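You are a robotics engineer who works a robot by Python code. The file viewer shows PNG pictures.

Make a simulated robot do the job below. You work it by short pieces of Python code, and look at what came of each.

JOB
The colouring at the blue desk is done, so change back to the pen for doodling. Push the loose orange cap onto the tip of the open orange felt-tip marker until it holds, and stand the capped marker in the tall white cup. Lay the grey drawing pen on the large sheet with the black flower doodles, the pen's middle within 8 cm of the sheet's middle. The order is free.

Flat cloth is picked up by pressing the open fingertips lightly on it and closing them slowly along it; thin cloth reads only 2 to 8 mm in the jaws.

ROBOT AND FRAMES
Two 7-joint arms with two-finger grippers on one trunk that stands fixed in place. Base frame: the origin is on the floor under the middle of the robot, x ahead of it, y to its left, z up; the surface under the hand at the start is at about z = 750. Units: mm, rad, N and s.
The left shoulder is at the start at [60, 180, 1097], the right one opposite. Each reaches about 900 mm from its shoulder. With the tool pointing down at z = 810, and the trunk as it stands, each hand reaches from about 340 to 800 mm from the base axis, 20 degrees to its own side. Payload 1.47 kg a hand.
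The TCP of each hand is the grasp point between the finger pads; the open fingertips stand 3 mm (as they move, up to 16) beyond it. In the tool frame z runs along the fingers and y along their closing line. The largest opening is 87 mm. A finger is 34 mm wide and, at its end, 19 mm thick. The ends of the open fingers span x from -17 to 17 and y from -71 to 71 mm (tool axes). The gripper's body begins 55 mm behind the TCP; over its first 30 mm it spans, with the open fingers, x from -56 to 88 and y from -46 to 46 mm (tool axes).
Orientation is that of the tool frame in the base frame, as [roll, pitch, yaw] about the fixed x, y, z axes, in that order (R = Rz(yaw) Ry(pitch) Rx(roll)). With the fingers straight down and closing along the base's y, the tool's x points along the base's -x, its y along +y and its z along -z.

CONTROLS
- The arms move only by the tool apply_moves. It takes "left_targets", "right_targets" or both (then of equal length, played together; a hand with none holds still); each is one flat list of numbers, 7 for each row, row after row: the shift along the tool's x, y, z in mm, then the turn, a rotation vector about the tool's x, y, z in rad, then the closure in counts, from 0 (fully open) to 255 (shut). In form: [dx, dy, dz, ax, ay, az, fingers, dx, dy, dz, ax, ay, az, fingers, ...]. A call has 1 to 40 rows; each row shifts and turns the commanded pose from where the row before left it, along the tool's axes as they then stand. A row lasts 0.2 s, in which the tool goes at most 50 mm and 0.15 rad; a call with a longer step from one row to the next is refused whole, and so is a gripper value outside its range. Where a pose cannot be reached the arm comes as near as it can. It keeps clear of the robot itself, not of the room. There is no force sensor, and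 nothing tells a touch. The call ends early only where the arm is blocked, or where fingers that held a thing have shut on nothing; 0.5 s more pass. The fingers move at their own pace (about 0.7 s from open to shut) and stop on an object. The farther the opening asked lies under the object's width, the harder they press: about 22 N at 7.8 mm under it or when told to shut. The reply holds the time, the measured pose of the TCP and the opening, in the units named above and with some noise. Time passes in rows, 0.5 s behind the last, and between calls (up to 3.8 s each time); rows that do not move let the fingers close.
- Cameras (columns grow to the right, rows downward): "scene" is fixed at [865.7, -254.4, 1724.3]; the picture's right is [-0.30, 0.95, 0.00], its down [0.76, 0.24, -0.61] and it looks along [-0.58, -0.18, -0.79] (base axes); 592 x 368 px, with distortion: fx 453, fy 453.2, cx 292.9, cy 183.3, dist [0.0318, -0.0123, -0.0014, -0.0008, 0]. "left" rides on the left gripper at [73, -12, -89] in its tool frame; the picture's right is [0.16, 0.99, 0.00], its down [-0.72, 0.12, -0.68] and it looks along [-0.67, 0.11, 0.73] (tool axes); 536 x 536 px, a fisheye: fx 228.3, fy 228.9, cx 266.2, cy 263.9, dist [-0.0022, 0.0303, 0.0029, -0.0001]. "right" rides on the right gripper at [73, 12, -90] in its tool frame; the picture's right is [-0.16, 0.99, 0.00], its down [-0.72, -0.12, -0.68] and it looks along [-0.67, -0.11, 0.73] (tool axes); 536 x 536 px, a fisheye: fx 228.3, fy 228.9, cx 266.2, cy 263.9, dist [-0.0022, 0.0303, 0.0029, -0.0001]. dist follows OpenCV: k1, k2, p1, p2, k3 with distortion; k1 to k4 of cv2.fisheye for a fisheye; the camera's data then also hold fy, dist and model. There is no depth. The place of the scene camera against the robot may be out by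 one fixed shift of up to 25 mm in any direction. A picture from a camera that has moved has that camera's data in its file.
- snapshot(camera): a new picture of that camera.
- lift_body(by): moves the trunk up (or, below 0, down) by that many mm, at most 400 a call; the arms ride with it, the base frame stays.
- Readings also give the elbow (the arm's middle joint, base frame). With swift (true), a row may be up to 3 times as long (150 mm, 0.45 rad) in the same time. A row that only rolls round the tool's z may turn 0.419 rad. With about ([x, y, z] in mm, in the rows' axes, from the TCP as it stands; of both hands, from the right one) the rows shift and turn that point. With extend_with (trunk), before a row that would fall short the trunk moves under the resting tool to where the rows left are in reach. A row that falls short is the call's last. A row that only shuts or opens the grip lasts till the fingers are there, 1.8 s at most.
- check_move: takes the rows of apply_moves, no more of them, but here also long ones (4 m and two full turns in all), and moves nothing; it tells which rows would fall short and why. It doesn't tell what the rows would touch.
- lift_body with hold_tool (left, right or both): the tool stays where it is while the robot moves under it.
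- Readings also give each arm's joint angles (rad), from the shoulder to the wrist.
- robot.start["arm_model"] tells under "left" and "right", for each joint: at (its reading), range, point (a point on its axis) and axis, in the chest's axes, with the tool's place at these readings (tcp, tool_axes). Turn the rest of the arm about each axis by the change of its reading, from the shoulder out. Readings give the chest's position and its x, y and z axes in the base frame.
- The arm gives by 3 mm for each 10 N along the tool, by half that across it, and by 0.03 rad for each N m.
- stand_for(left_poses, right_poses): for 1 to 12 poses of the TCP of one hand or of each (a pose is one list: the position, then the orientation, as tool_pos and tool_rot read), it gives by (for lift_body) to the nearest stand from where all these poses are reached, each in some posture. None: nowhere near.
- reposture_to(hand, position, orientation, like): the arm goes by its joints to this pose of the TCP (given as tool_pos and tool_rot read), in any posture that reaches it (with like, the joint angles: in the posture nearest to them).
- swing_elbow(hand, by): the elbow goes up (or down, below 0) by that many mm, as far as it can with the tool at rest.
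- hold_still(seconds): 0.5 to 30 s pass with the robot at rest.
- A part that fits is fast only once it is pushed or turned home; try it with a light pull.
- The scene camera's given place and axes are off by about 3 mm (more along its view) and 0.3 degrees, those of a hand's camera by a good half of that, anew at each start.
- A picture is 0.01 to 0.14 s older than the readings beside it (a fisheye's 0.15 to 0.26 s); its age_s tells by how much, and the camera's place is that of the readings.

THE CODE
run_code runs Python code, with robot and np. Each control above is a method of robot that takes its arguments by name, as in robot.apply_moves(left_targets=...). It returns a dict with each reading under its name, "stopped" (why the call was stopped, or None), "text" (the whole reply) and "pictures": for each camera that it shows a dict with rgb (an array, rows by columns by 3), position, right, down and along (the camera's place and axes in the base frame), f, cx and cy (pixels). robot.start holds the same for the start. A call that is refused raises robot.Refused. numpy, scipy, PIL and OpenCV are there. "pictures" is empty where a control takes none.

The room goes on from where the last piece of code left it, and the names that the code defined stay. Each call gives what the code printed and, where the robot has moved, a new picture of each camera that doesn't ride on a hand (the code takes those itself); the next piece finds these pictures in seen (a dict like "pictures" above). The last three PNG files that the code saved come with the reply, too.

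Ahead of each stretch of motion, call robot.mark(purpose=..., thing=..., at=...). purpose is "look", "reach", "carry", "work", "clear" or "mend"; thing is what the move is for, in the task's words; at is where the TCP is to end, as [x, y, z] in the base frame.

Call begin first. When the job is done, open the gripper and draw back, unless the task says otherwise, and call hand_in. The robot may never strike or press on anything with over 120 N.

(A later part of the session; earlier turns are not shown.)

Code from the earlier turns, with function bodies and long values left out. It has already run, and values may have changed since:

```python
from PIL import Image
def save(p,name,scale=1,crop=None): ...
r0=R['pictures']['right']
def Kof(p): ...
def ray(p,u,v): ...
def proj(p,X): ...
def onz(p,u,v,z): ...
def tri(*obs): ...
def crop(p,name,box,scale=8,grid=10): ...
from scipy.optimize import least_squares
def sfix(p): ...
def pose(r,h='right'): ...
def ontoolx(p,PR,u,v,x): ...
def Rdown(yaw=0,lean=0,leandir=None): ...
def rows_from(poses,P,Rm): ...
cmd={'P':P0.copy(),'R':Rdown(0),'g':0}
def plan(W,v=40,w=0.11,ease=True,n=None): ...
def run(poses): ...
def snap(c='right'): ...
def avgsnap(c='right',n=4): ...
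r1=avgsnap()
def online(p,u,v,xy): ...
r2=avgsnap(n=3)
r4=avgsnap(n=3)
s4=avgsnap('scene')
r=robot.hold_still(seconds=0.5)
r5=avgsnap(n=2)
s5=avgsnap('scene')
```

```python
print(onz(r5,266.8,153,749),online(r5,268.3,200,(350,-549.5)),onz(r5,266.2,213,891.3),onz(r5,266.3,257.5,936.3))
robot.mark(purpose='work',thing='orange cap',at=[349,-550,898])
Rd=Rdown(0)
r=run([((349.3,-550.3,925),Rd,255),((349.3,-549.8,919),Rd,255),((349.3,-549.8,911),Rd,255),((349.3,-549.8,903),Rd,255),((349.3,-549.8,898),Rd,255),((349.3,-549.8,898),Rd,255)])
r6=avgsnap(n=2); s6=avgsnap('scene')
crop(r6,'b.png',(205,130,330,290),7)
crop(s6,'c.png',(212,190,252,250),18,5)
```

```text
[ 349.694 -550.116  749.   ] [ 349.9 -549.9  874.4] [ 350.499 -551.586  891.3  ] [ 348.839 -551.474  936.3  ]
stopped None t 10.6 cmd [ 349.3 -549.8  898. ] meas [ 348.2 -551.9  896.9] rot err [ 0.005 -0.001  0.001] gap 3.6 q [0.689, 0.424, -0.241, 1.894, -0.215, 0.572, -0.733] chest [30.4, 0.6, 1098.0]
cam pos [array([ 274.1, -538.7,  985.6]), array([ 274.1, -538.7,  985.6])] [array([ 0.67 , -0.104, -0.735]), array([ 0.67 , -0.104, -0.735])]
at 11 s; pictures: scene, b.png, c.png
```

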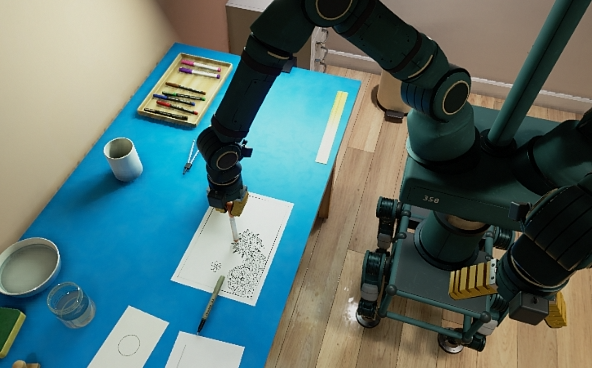

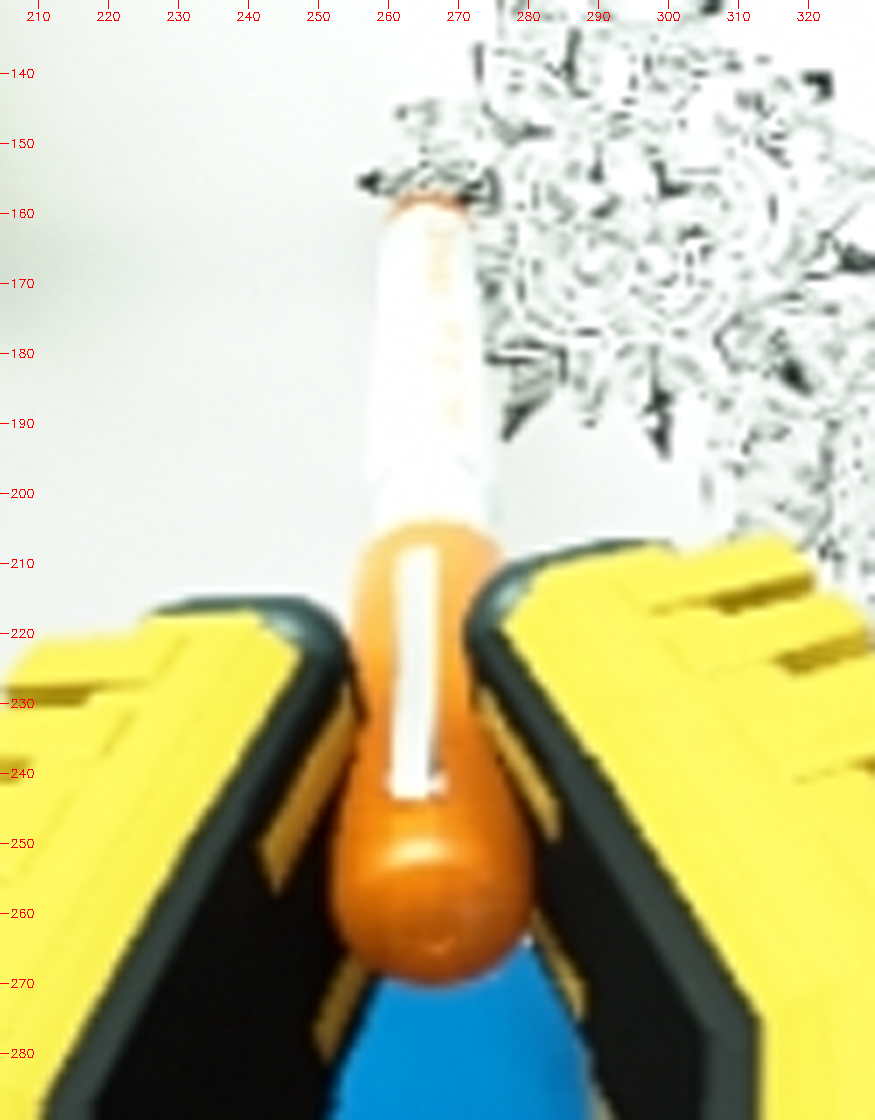

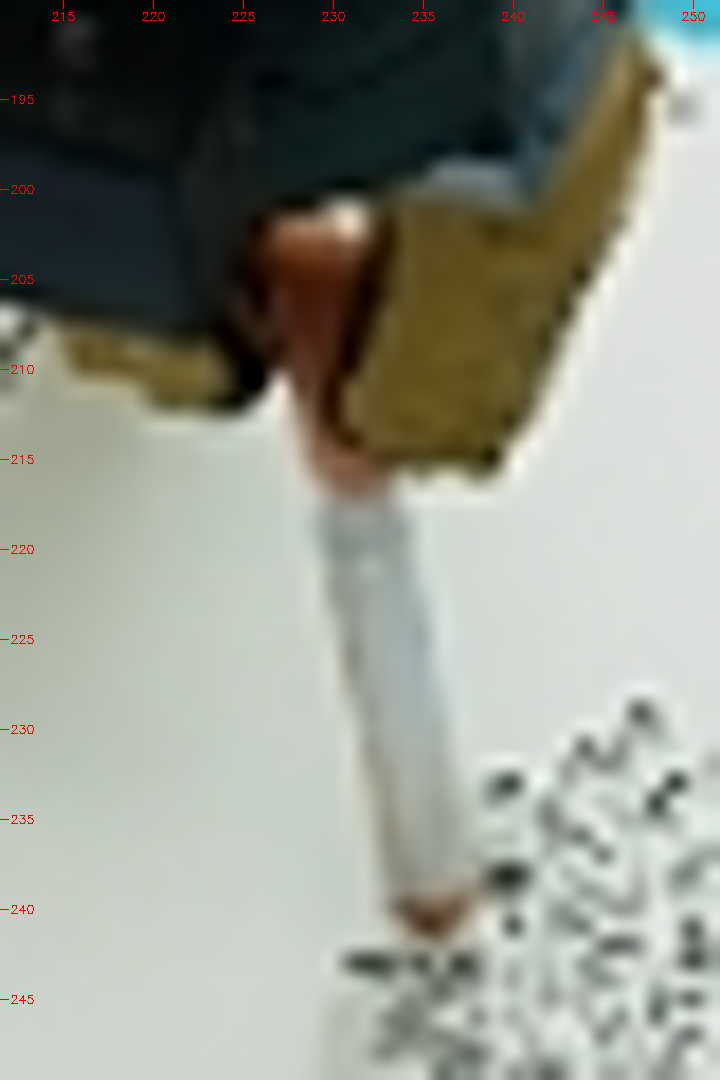

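```python
print('base',onz(r6,265.7,162.2,749),'mouth',onz(r6,266.2,213,858.4),'top',onz(r6,266.3,257.5,903.4),'mark',onz(r6,257.2,155.6,749),onz(r5,259.3,147.4,749))
print('base near edge',onz(r6,265.7,157,750),'mouth near edge',onz(r6,266.2,204,858.4), 'on desk',onz(r2,267.3,203,749),onz(r2,267.3,212.5,749))
print(proj(s6,(347,-549.3,858.4)))
im=crop(r6,None,(245,145,290,220),14).astype(float)
Image.fromarray(np.clip((im-215)*6.3,0,255).astype(np.uint8)).save('a.png')
for z in (838,841,844,847,850): print(z,proj(r6,(349.5-6.5,-549,z)))
```

```text
base [ 346.836 -550.027  749.   ] mouth [ 346.63  -549.803  858.4  ] top [ 345.013 -549.638  903.4  ] mark [ 338.109 -557.549  749.   ] [ 341.393 -557.627  749.   ]
base near edge [ 340.802 -549.065  750.   ] mouth near edge [ 340.191 -548.782  858.4  ] on desk [ 371.33  -707.939  749.   ] [ 378.11  -708.993  749.   ]
[230.94  214.729]
838 [266.438 194.17 ]
841 [266.455 195.998]
844 [266.473 197.887]
847 [266.49  199.842]
850 [266.509 201.866]
at 11 s; pictures: a.png
```

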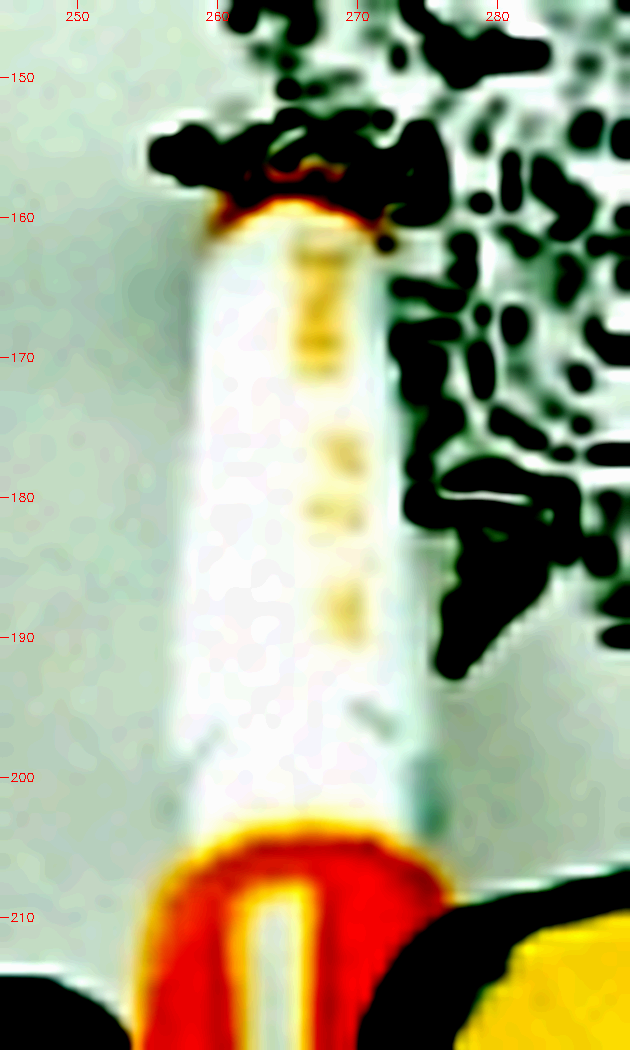

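```python
robot.mark(purpose='work',thing='orange cap',at=[349,-550,879])
r=run([((349.3,-549.8,z),Rd,255) for z in (894,890,886,883,881,879,879)])
r7=avgsnap(n=2); s7=avgsnap('scene')
def views(rp,sp):
    crop(rp,'b.png',(205,130,330,300),6)
    crop(sp,'c.png',(212,190,252,250),14,5)
    im=crop(rp,None,(245,150,290,225),12).astype(float)
    Image.fromarray(np.hstack([im,np.clip((im-200)*4.6,0,255)]).astype(np.uint8)).save('a.png')
views(r7,s7)
```

```text
stopped None t 12.4 cmd [ 349.3 -549.8  879. ] meas [ 349.3 -551.1  881.6] rot err [ 0.003 -0.002  0.001] gap 5.4 q [0.7, 0.457, -0.239, 1.89, -0.211, 0.539, -0.735] chest [30.2, 1.1, 1098.0]
cam pos [array([ 276. , -539. ,  972.6]), array([ 276. , -539. ,  972.6])] [array([ 0.673, -0.104, -0.733]), array([ 0.673, -0.104, -0.733])]
at 12 s; pictures: scene, b.png, c.png, a.png
```

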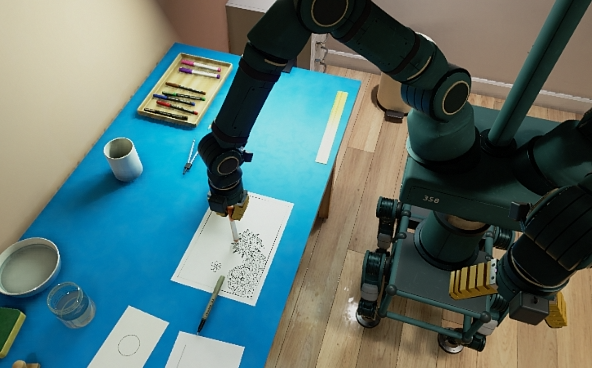

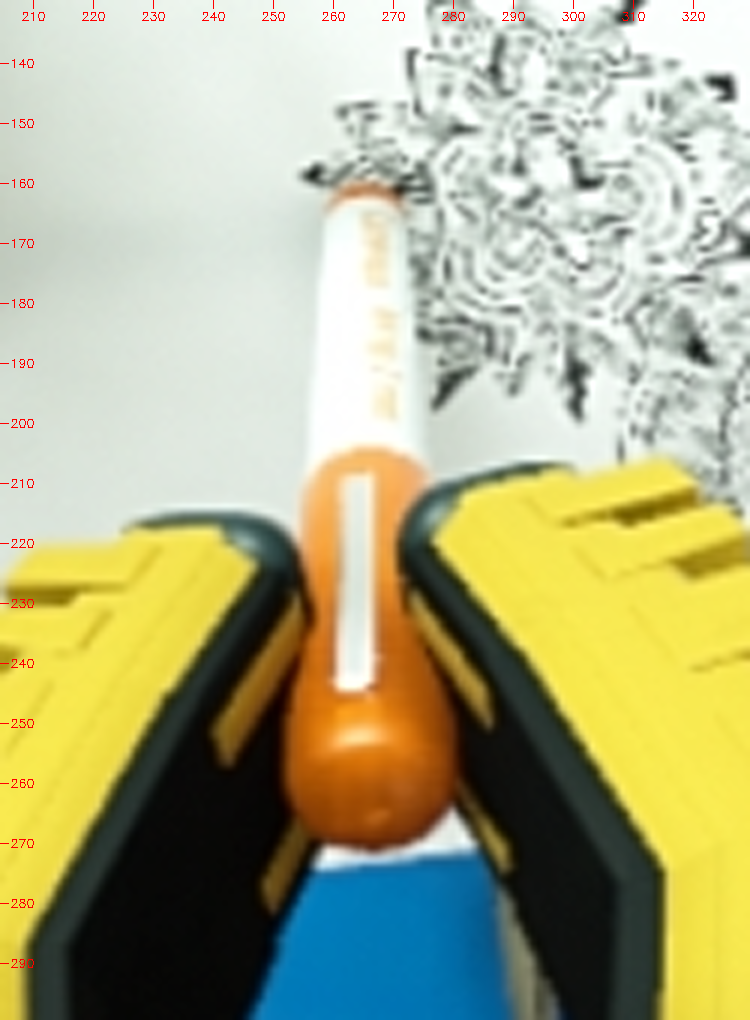

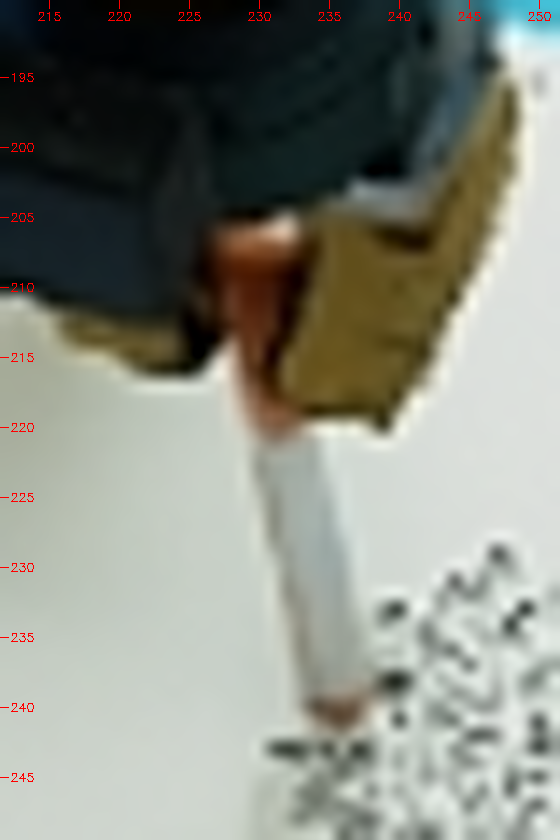

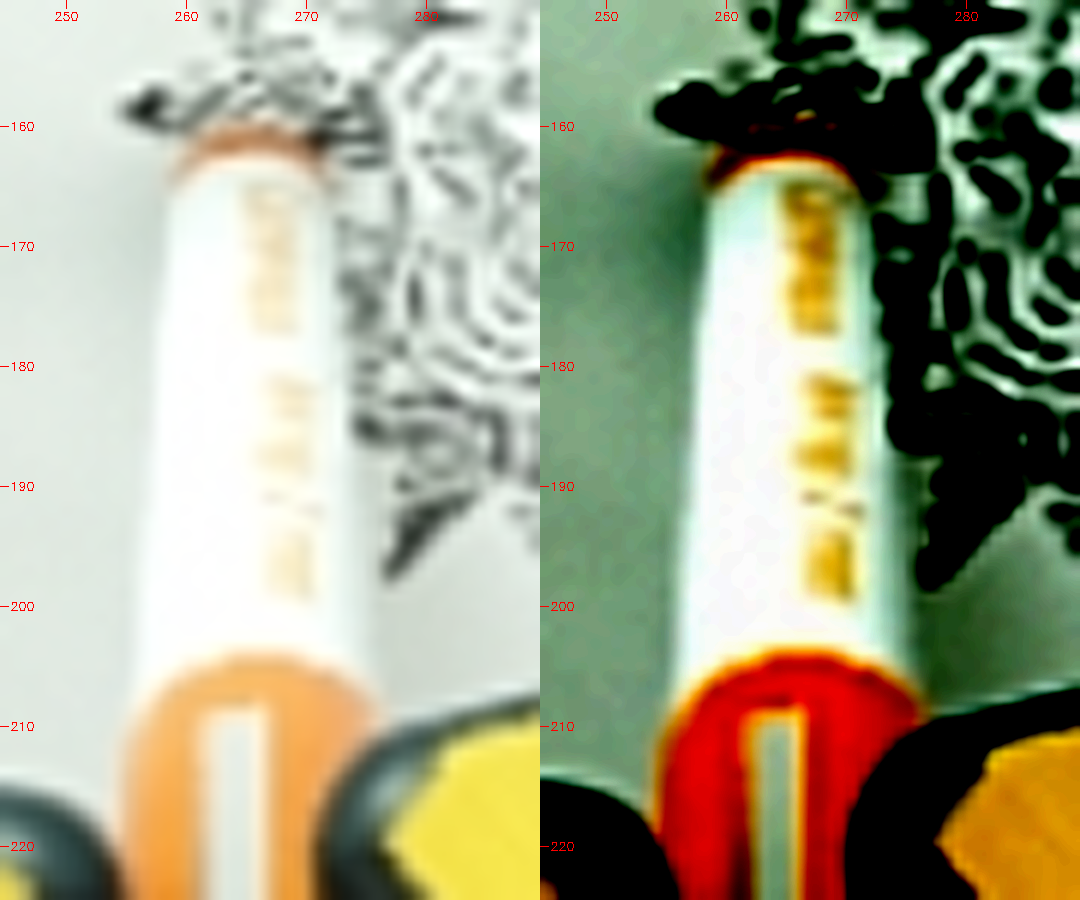

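```python
robot.mark(purpose='work',thing='orange cap',at=[349,-550,874])
r=run([((349.3,-549.8,z),Rd,255) for z in (877,875,874,874)])
r8=avgsnap(n=2); s8=avgsnap('scene')
views(r8,s8)
```

```text
stopped None t 13.3 cmd [ 349.3 -549.8  874. ] meas [ 349.9 -550.6  879.9] rot err [ 0.001 -0.003  0.   ] gap 9.2 q [0.698, 0.464, -0.239, 1.89, -0.211, 0.532, -0.733] chest [29.5, 0.8, 1098.4]
cam pos [array([ 275.8, -537.3,  969.3]), array([ 275.8, -537.3,  969.3])] [array([ 0.674, -0.106, -0.731]), array([ 0.674, -0.106, -0.731])]
at 13 s; pictures: scene, b.png, c.png, a.png
```

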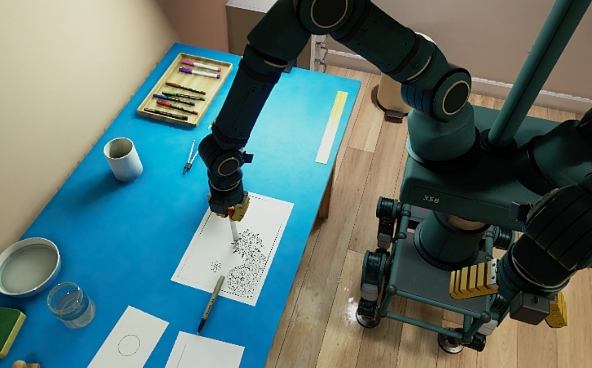

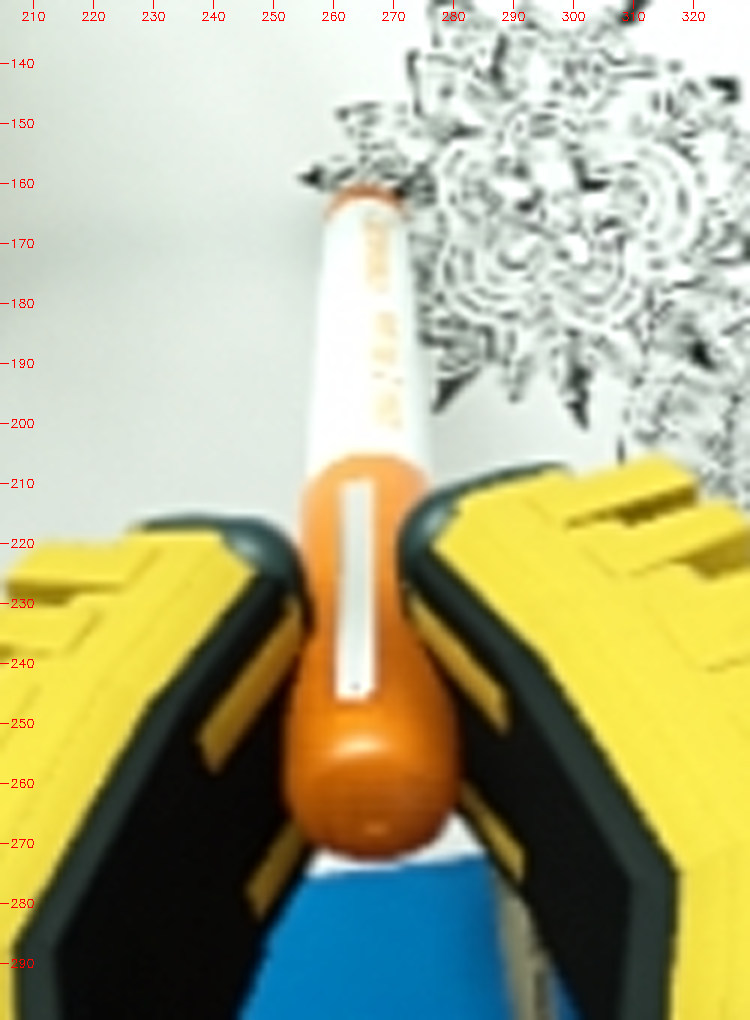

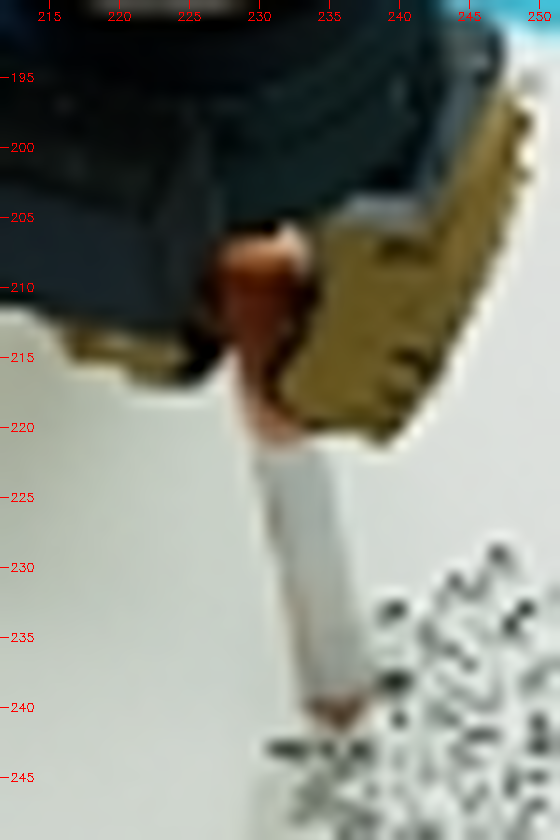

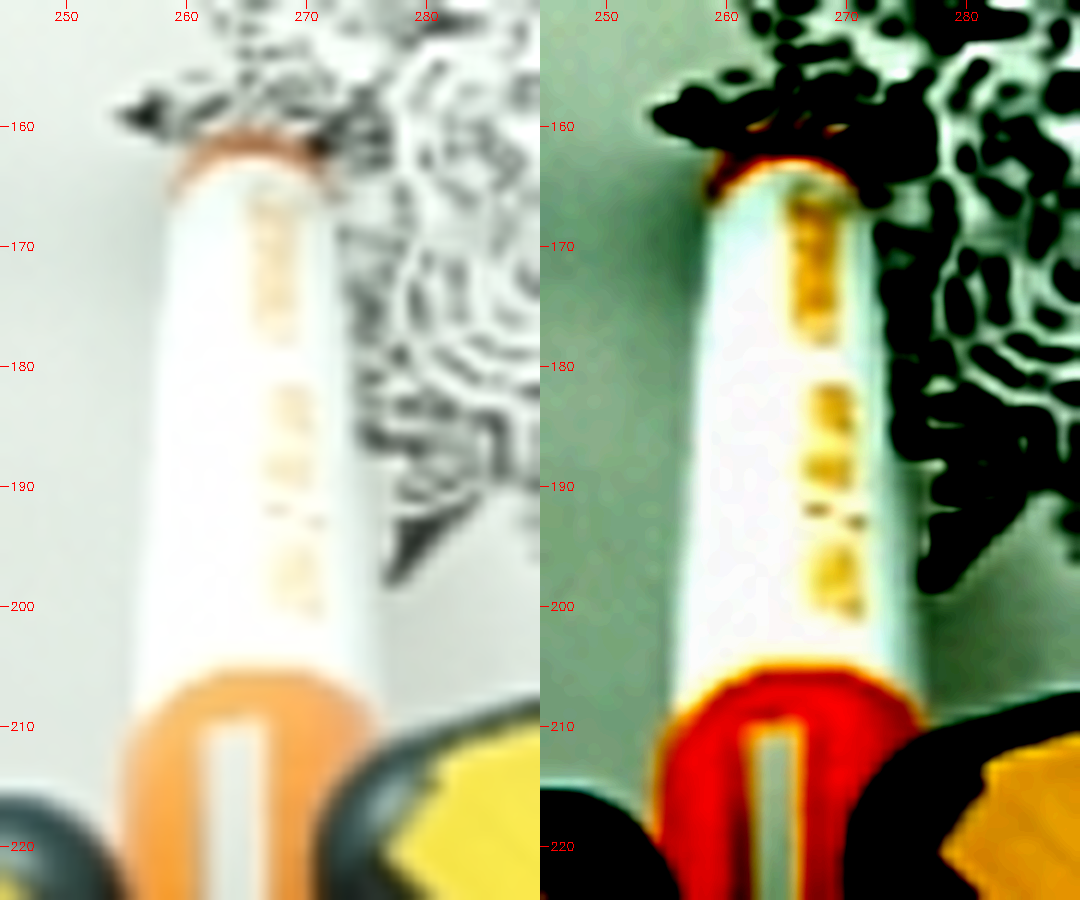

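```python
def onx(p,u,v,x):
    o,d=ray(p,u,v); return (o+d*(x-o[0])/d[0]).round(1)
for nm,p,l in (('r6',r6,[(267,171.7),(268,175),(268,181),(269,190.3),(270,194.7),(266,204)]),('r7',r7,[(267,177.2),(268,180.7),(268,187.3),(269,199.8),(270,204.3),(266,203.8)]),('r8',r8,[(267,178.3),(268,181.7),(268,188.6),(269,201.1),(270,205.5),(266,205.2)])):
    x=p['position'][0]+66.3
    print(nm,[onx(p,*uv,x)[2] for uv in l])
r=robot.hold_still(seconds=0.5); print(pose(r)[0],r['right_finger_gap'])
r9=avgsnap(n=2); s9=avgsnap('scene'); views(r9,s9)
```

```text
r6 [np.float64(798.2), np.float64(806.7), np.float64(820.0), np.float64(837.8), np.float64(845.2), np.float64(858.0)]
r7 [np.float64(800.1), np.float64(807.9), np.float64(820.6), np.float64(840.8), np.float64(847.1), np.float64(845.7)]
r8 [np.float64(800.4), np.float64(807.7), np.float64(820.5), np.float64(840.0), np.float64(846.0), np.float64(845.0)]
[ 349.8 -550.5  879.9] 9.2
cam pos [array([ 275.7, -537.2,  969.2]), array([ 275.7, -537.2,  969.2])] [array([ 0.675, -0.106, -0.731]), array([ 0.675, -0.106, -0.731])]
at 14 s; pictures: scene, b.png, c.png, a.png
```

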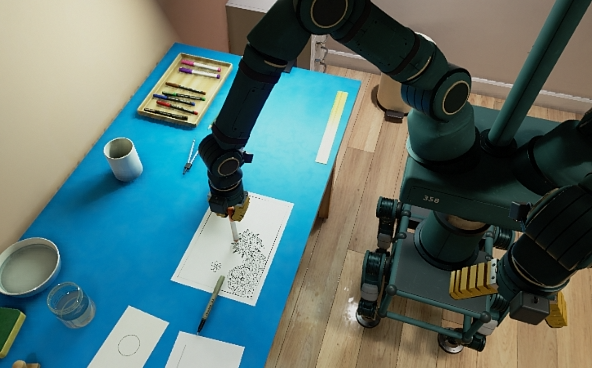

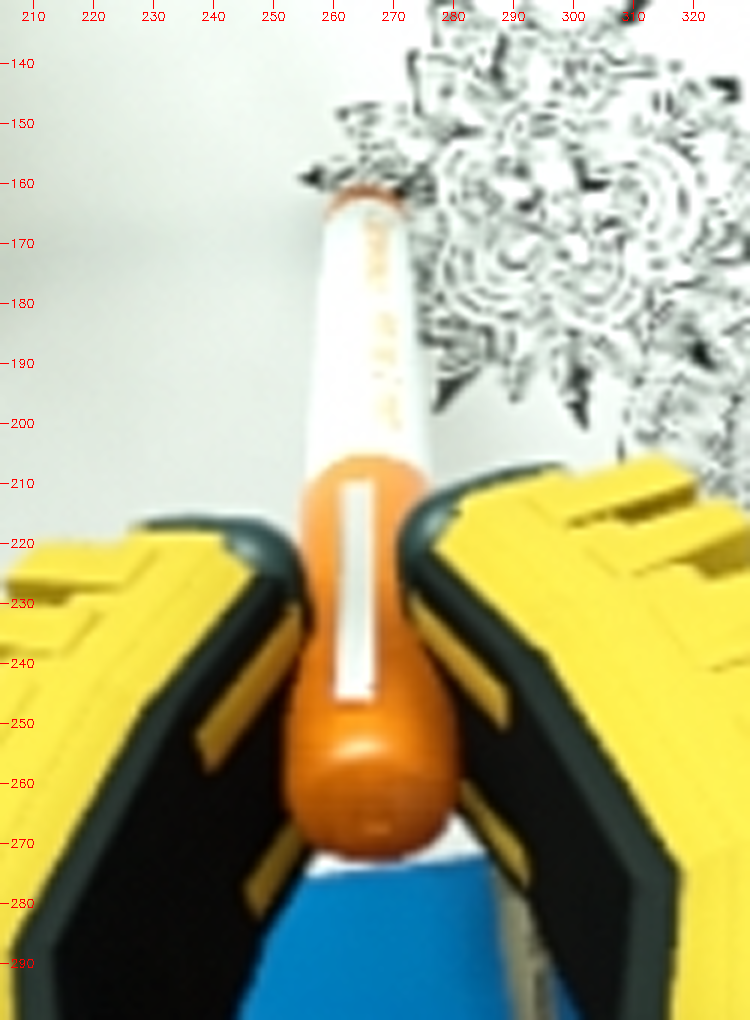

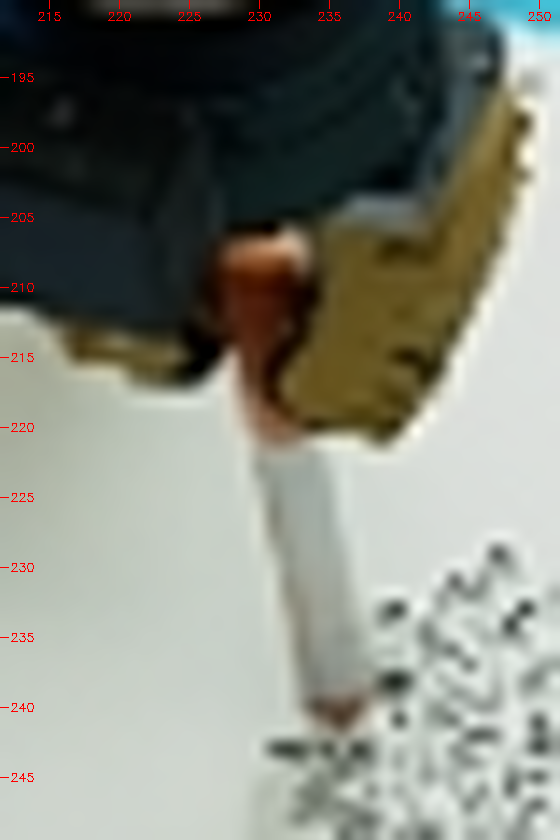

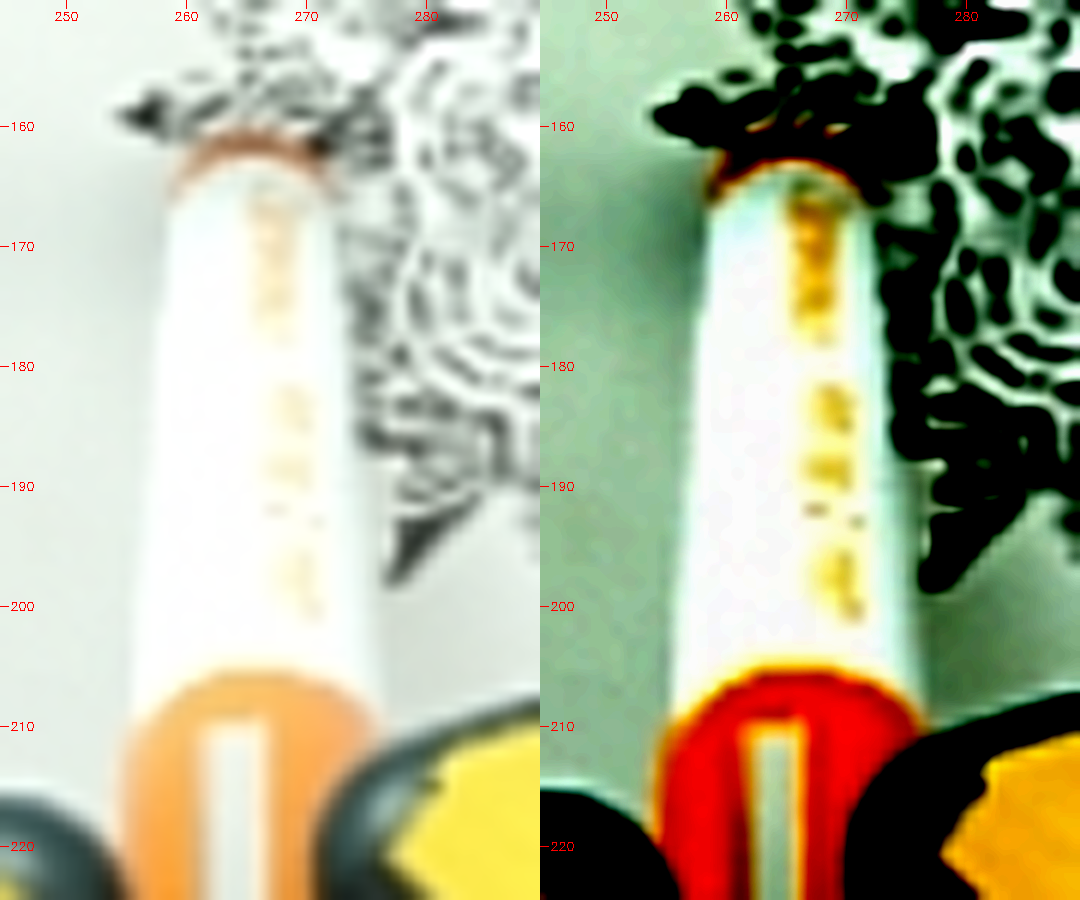

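```python
robot.mark(purpose='work',thing='orange cap',at=[349,-550,898])
r=run([((349.3,-549.8,z),Rd,255) for z in (880,888,895,898,898)])
r10=avgsnap(n=2); s10=avgsnap('scene'); views(r10,s10)
```

```text
stopped None t 14.9 cmd [ 349.3 -549.8  898. ] meas [ 348.9 -549.8  897. ] rot err [0.004 0.    0.002] gap 3.9 q [0.686, 0.421, -0.243, 1.895, -0.216, 0.574, -0.73] chest [29.8, 0.3, 1098.4]
cam pos [array([ 275.4, -538.6,  986.7]), array([ 275.4, -538.6,  986.7])] [array([ 0.672, -0.103, -0.733]), array([ 0.672, -0.103, -0.733])]
at 15 s; pictures: scene, b.png, c.png, a.png
```

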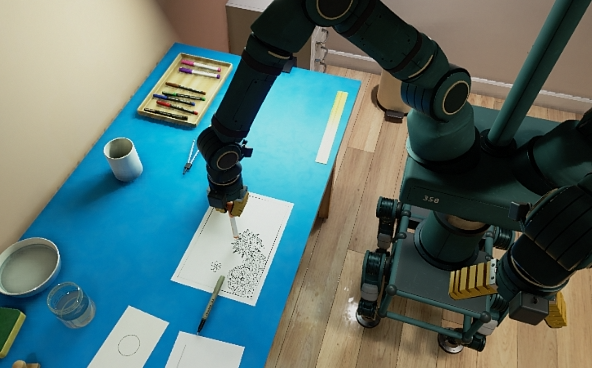

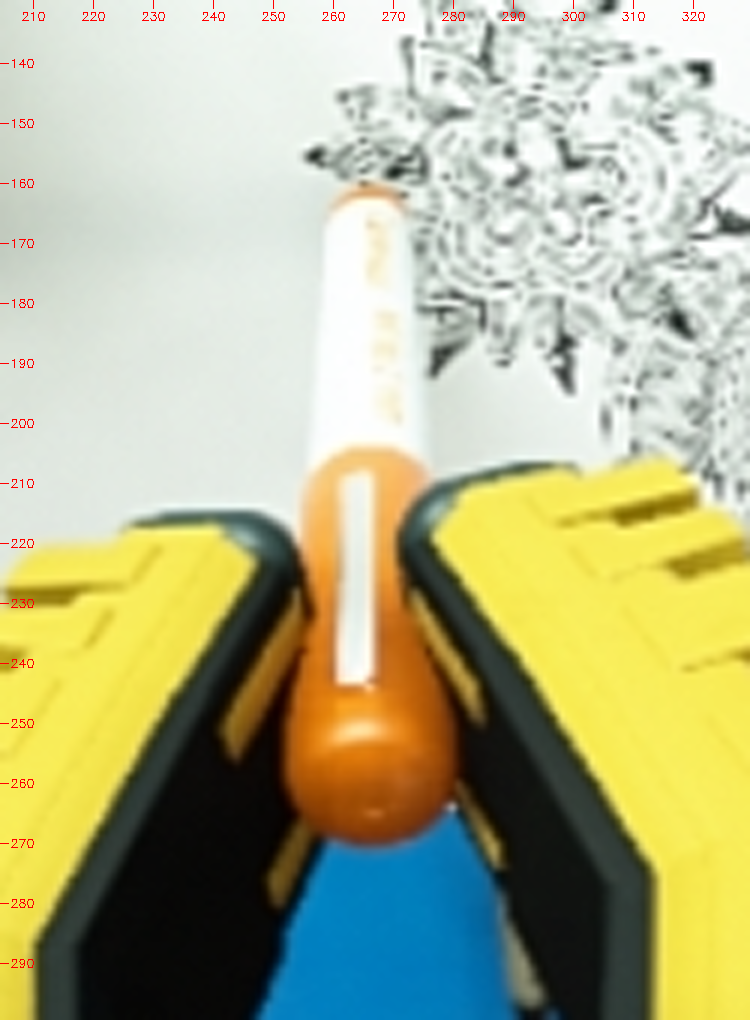

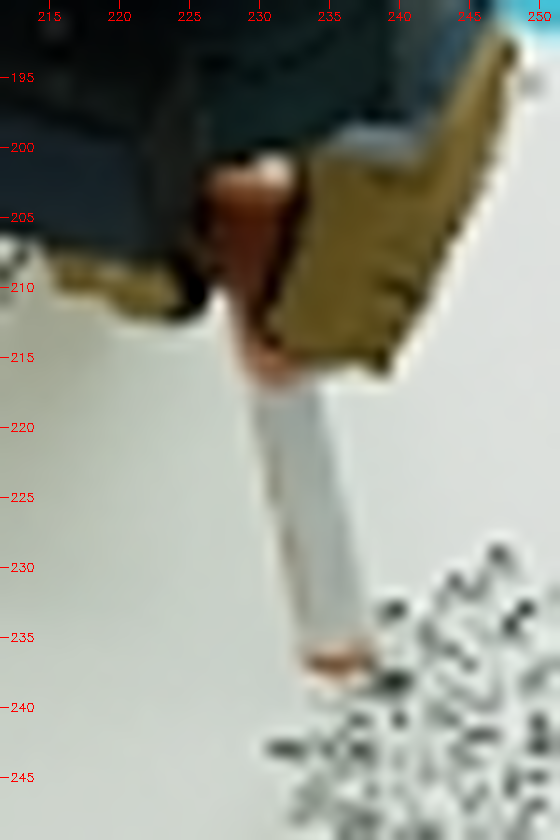

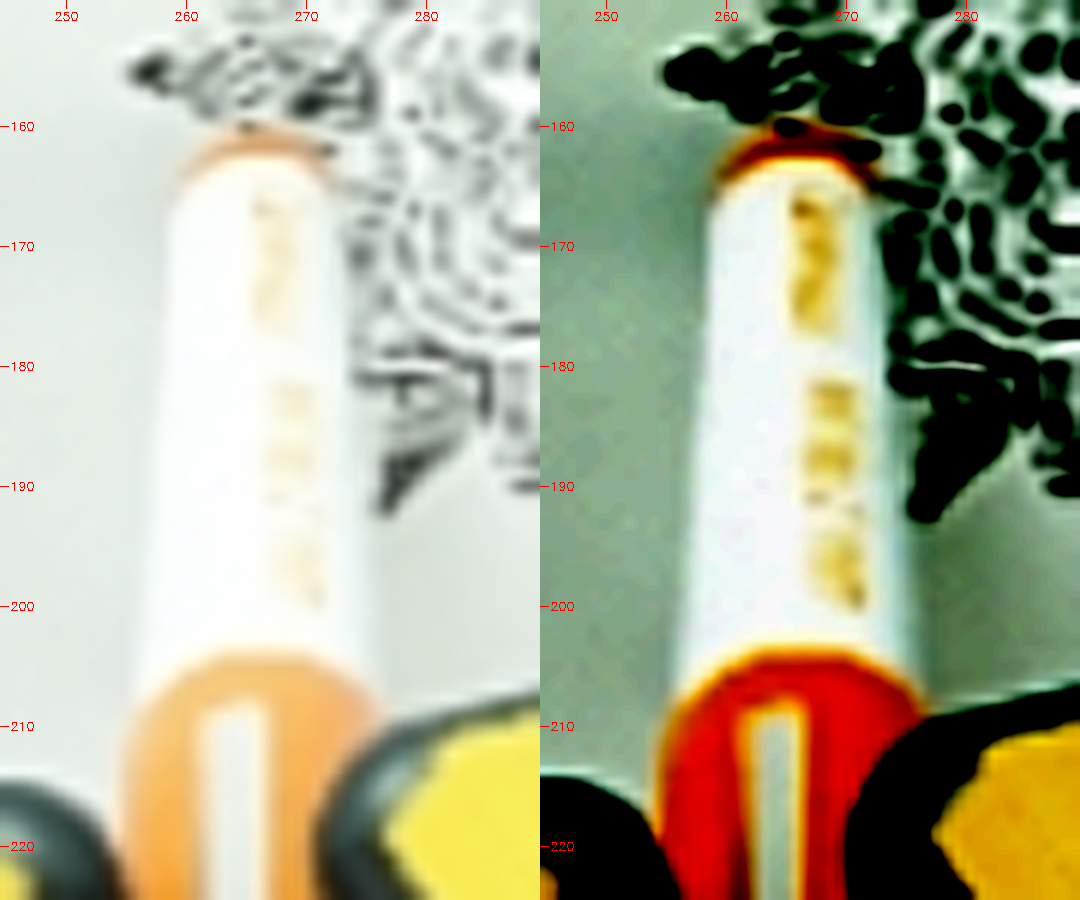

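```python
Rc=Rdown(0,15,-76); rad=np.array([np.cos(np.radians(-76)),np.sin(np.radians(-76)),0])
foot=np.array([237,-911,872.])+6*rad
Th=foot-133*Rc[:,2]; print(Th)
pl=plan([((343,-590,975),Rdown(0,1,-76),255),((290,-750,1015),Rdown(0,8,-76),255),(Th,Rc,255)],v=36)
pl.append(pl[-1])
print(robot.check_move(right_targets=rows_from(pl+[(Th-[0,0,118],Rc,255)],cmd['P'],cmd['R']))['text'])
robot.mark(purpose='carry',thing='capped orange marker',at=[float(x) for x in Th.round()])
r=run(pl)
r11=avgsnap(n=2); s11=avgsnap('scene'); PR11=pose(r)
save(r11,'r.png',2); crop(s11,'c.png',(70,80,190,200),7)
```

```text
[ 230.124 -883.421 1000.468]
every row is in reach
stopped None t 18.8 cmd [ 230.124 -883.421 1000.468] meas [ 231.3 -881.8 1001.4] rot err [-0.004 -0.    -0.001] gap 3.7 q [1.232, 0.744, -0.187, 0.754, 0.061, 1.045, -1.356] chest [29.9, 0.5, 1098.4]
cam pos [array([ 152.4, -848.4, 1081.2]), array([ 152.4, -848.4, 1081.2])] [array([ 0.717, -0.285, -0.636]), array([ 0.717, -0.285, -0.636])]
at 19 s; pictures: scene, r.png, c.png
```

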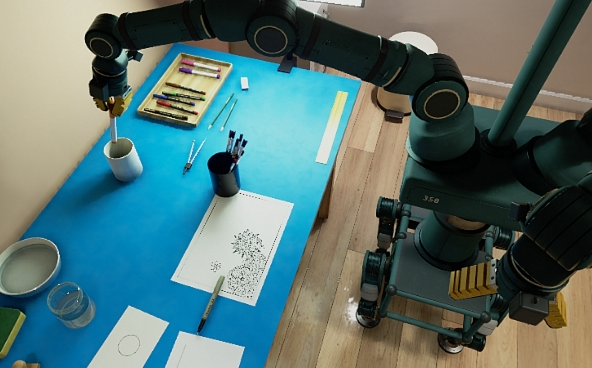

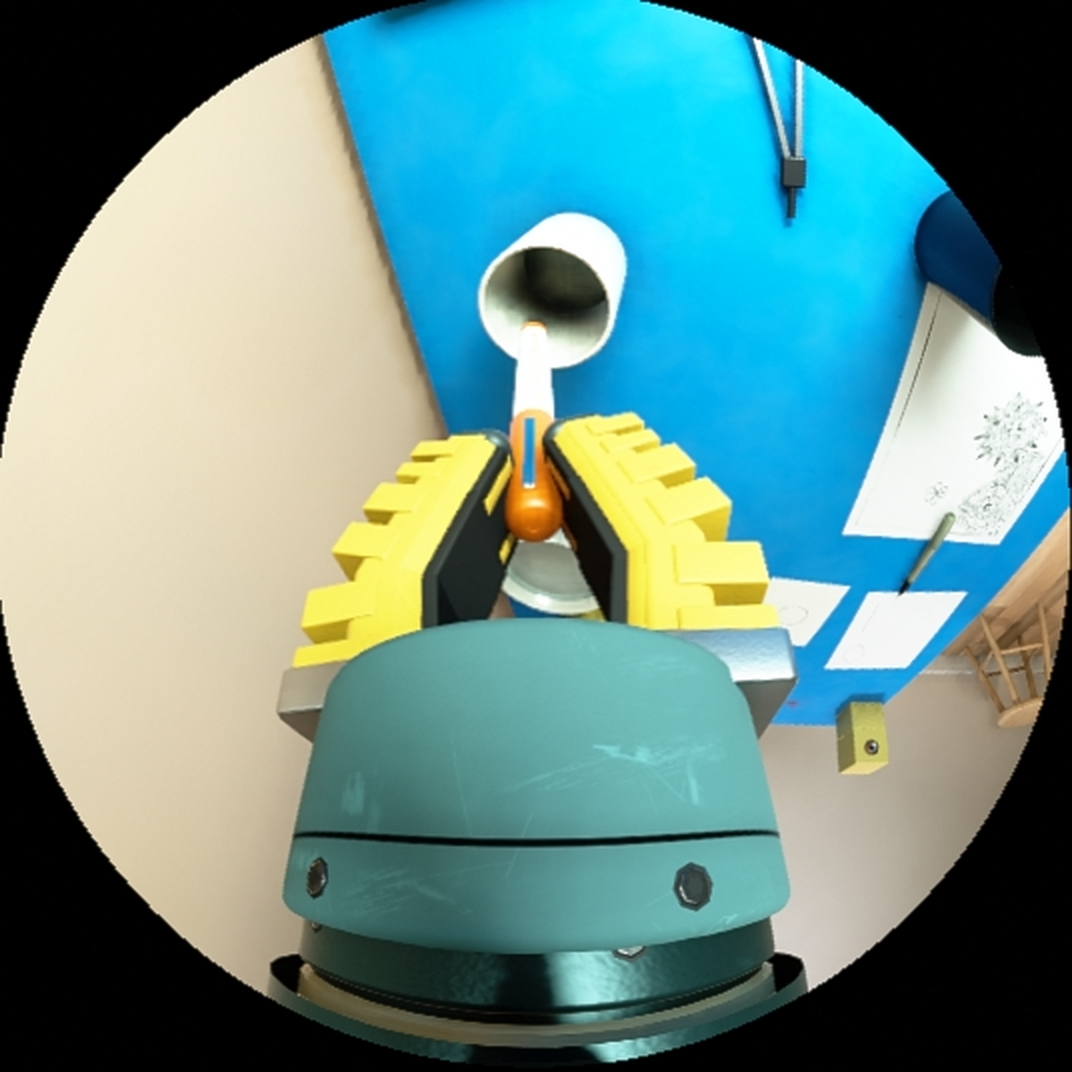

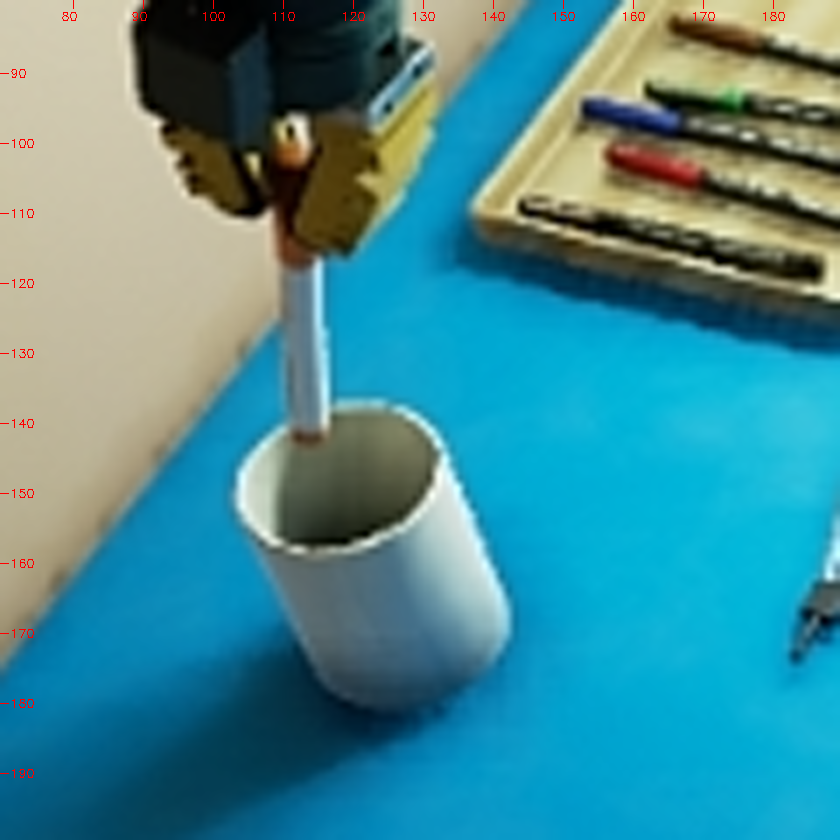

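```python
print('foot',tri((r11,266.5,166.5),(s11,113.8,141.3)),'rim',tri((r11,273,153),(s11,117.9,147.5)))
print([onz(r11,*uv,848).round(1) for uv in [(240,150),(307,156),(270,122),(276,183)]])
im=crop(r11,None,(230,100,325,200),9).astype(float)
Image.fromarray((255*(im/255)**0.6).astype(np.uint8)).save('a.png')
```

```text
foot (array([ 238.8, -913.4,  875. ]), [1.9, 1.9]) rim (array([ 235. , -912.9,  847.3]), [1.2, 1.2])
[array([ 228.2, -950.8,  848. ]), array([ 240.6, -877.5,  848. ]), array([ 200.4, -911.4,  848. ]), array([ 273. , -916.2,  848. ])]
at 19 s; pictures: a.png
```

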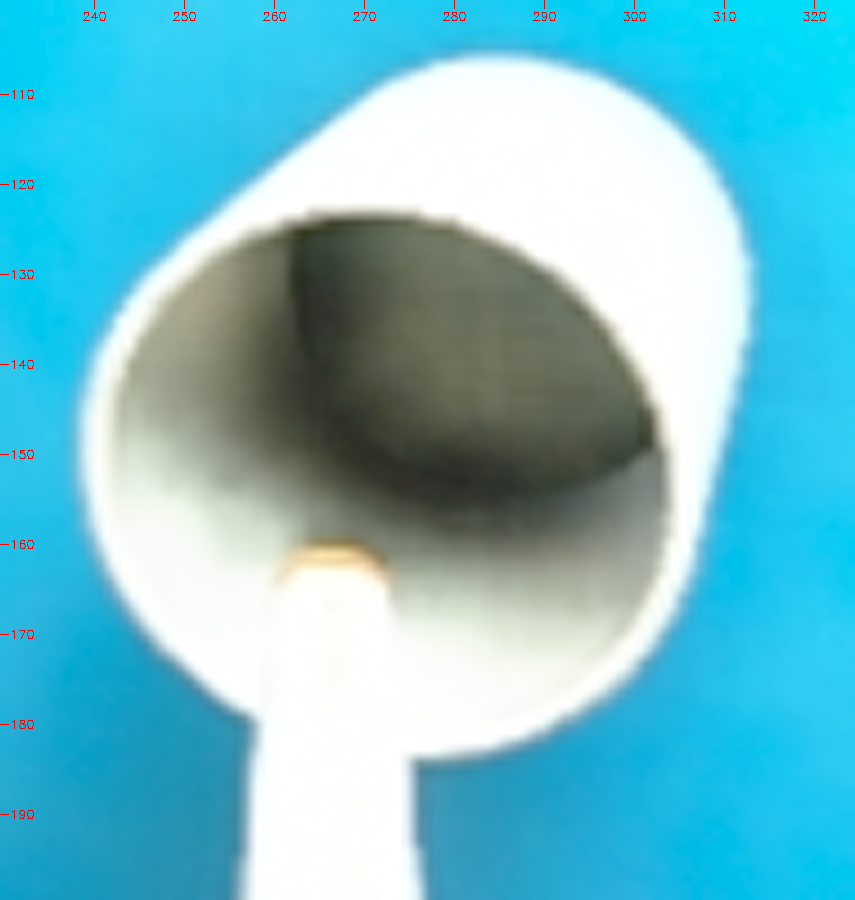

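```python
def circ(P):
    P=np.array(P)[:,:2]; r=least_squares(lambda x:np.linalg.norm(P-x[:2],axis=1)-x[2],[*P.mean(0),30]); return r.x.round(1)
print('rim',circ([onz(r11,*uv,848) for uv in [(242,148),(270,123.2),(304,156),(290,130),(250,130),(298,172)]]))
for z in (750,755,760,770): print(z,circ([onz(r11,*uv,z) for uv in [(261.7,126),(263.5,139),(273,151.5),(288,154.5),(302,149.3)]]))
print('outer foot',circ([onz(r11,*uv,751) for uv in [(272,109),(285,105.3),(300,109.7),(309,119),(313,131)]]))
print('marker foot',onz(r11,266.5,166,873),onz(s11,113.8,141.3,873),onz(s11,117.9,147.5,848))
```

```text
rim [ 236.3 -915.2   34.7]
750 [ 239.5 -918.7   35.1]
755 [ 238.2 -917.7   34.5]
760 [ 236.9 -916.6   34. ]
770 [ 234.2 -914.5   33. ]
outer foot [ 236.5 -916.3   38.4]
marker foot [ 240.097 -915.745  873.   ] [ 237.305 -912.788  873.   ] [ 235.304 -910.95   848.   ]
at 19 s; pictures: none, as the robot has not moved
```

```python
Tc=Th+np.array([-1,-5,0]); Tc[2]=885.5
robot.mark(purpose='carry',thing='capped orange marker',at=[float(x) for x in Tc.round()])
pl=plan([(Tc,Rc,255)],v=24); pl.append(pl[-1])
r=run(pl)
r12=avgsnap(n=2); s12=avgsnap('scene'); PR12=pose(r)
crop(r12,'a.png',(180,120,340,300),5); crop(s12,'c.png',(80,100,170,190),9)
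```

```text
stopped None t 20.7 cmd [ 229.124 -888.421  885.5  ] meas [ 229.5 -888.   885.1] rot err [-0.004 -0.001 -0.003] gap 3.2 q [1.265, 0.913, -0.168, 0.752, 0.075, 0.876, -1.367] chest [32.1, -0.5, 1097.2]
cam pos [array([ 149.5, -854.8,  964.4]), array([ 149.5, -854.8,  964.4])] [array([ 0.717, -0.284, -0.637]), array([ 0.717, -0.284, -0.637])]
at 21 s; pictures: scene, a.png, c.png
```

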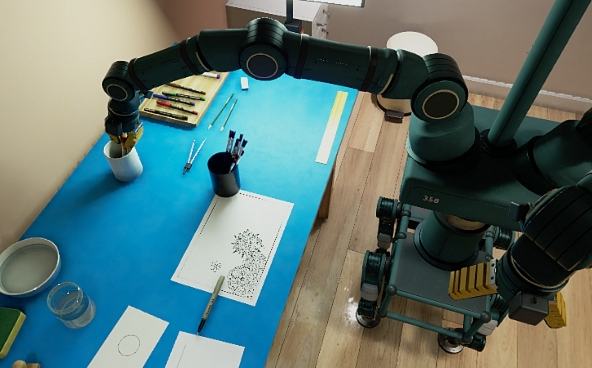

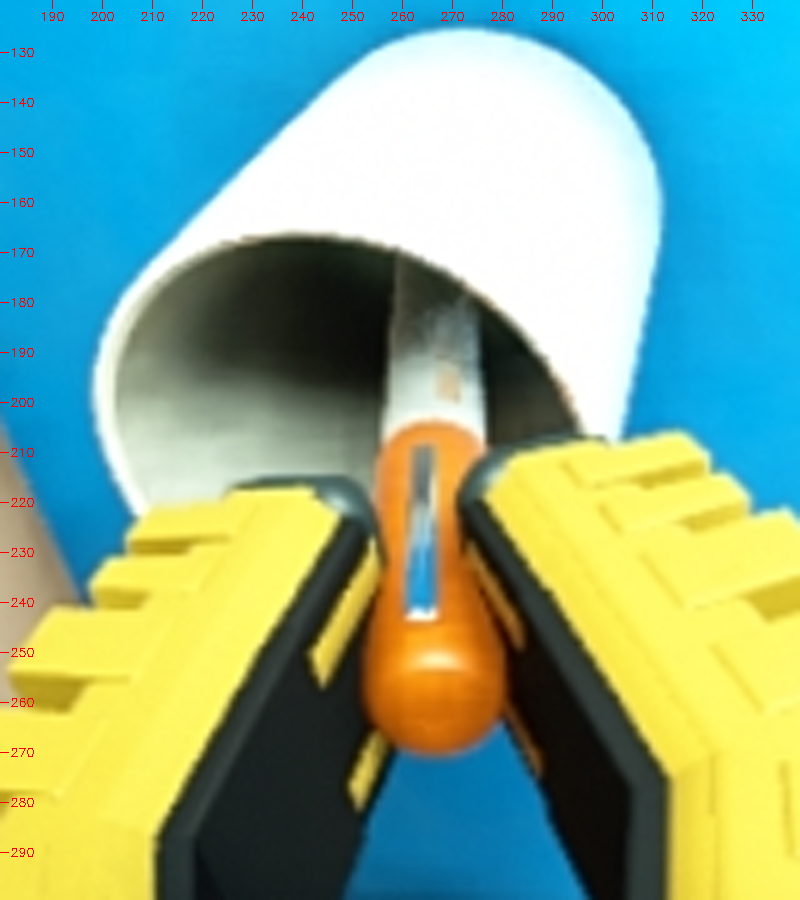

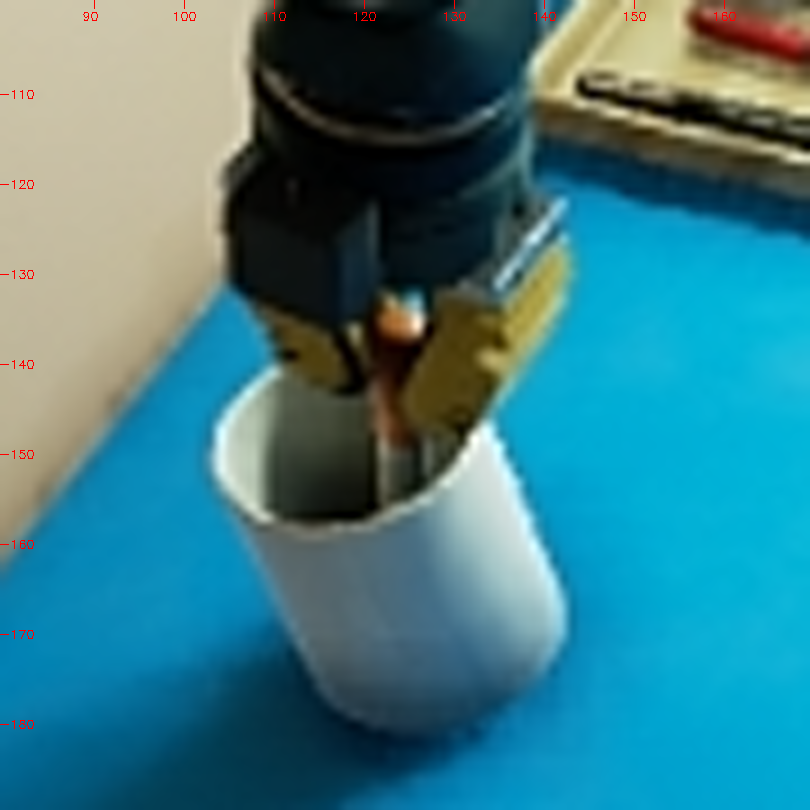

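```python
Tc2=Tc-[0,0,2.5]
robot.mark(purpose='clear',thing='capped orange marker',at=[float(x) for x in Tc2.round()])
r=run([(Tc2,Rc,g) for g in (235,205,175,140,105,105)])
r13=avgsnap(n=2); s13=avgsnap('scene')
crop(r13,'a.png',(170,120,360,310),5); crop(s13,'c.png',(80,100,170,190),9)
print('pen',tri((s13,222,276),(r1,419.5,235),(r2,452,271.5)),tri((s13,197,334),(r2,411.5,339.5),(r0,266.5,244)))
```

```text
stopped None t 22.8 cmd [ 229.124 -888.421  883.   ] meas [ 228.1 -888.2  882.9] rot err [-0.004 -0.001 -0.003] gap 52.4 q [1.265, 0.916, -0.166, 0.75, 0.075, 0.873, -1.368] chest [32.1, -0.4, 1097.2]
cam pos [array([ 149.3, -854.4,  962.4]), array([ 149.3, -854.4,  962.4])] [array([ 0.718, -0.286, -0.634]), array([ 0.718, -0.286, -0.634])]
pen (array([ 454. , -541.6,  756.1]), [1.9, 2.2, 0.4]) (array([ 592.7, -538.7,  753.5]), [0.6, 1.2, 0.7])
at 23 s; pictures: scene, a.png, c.png
```

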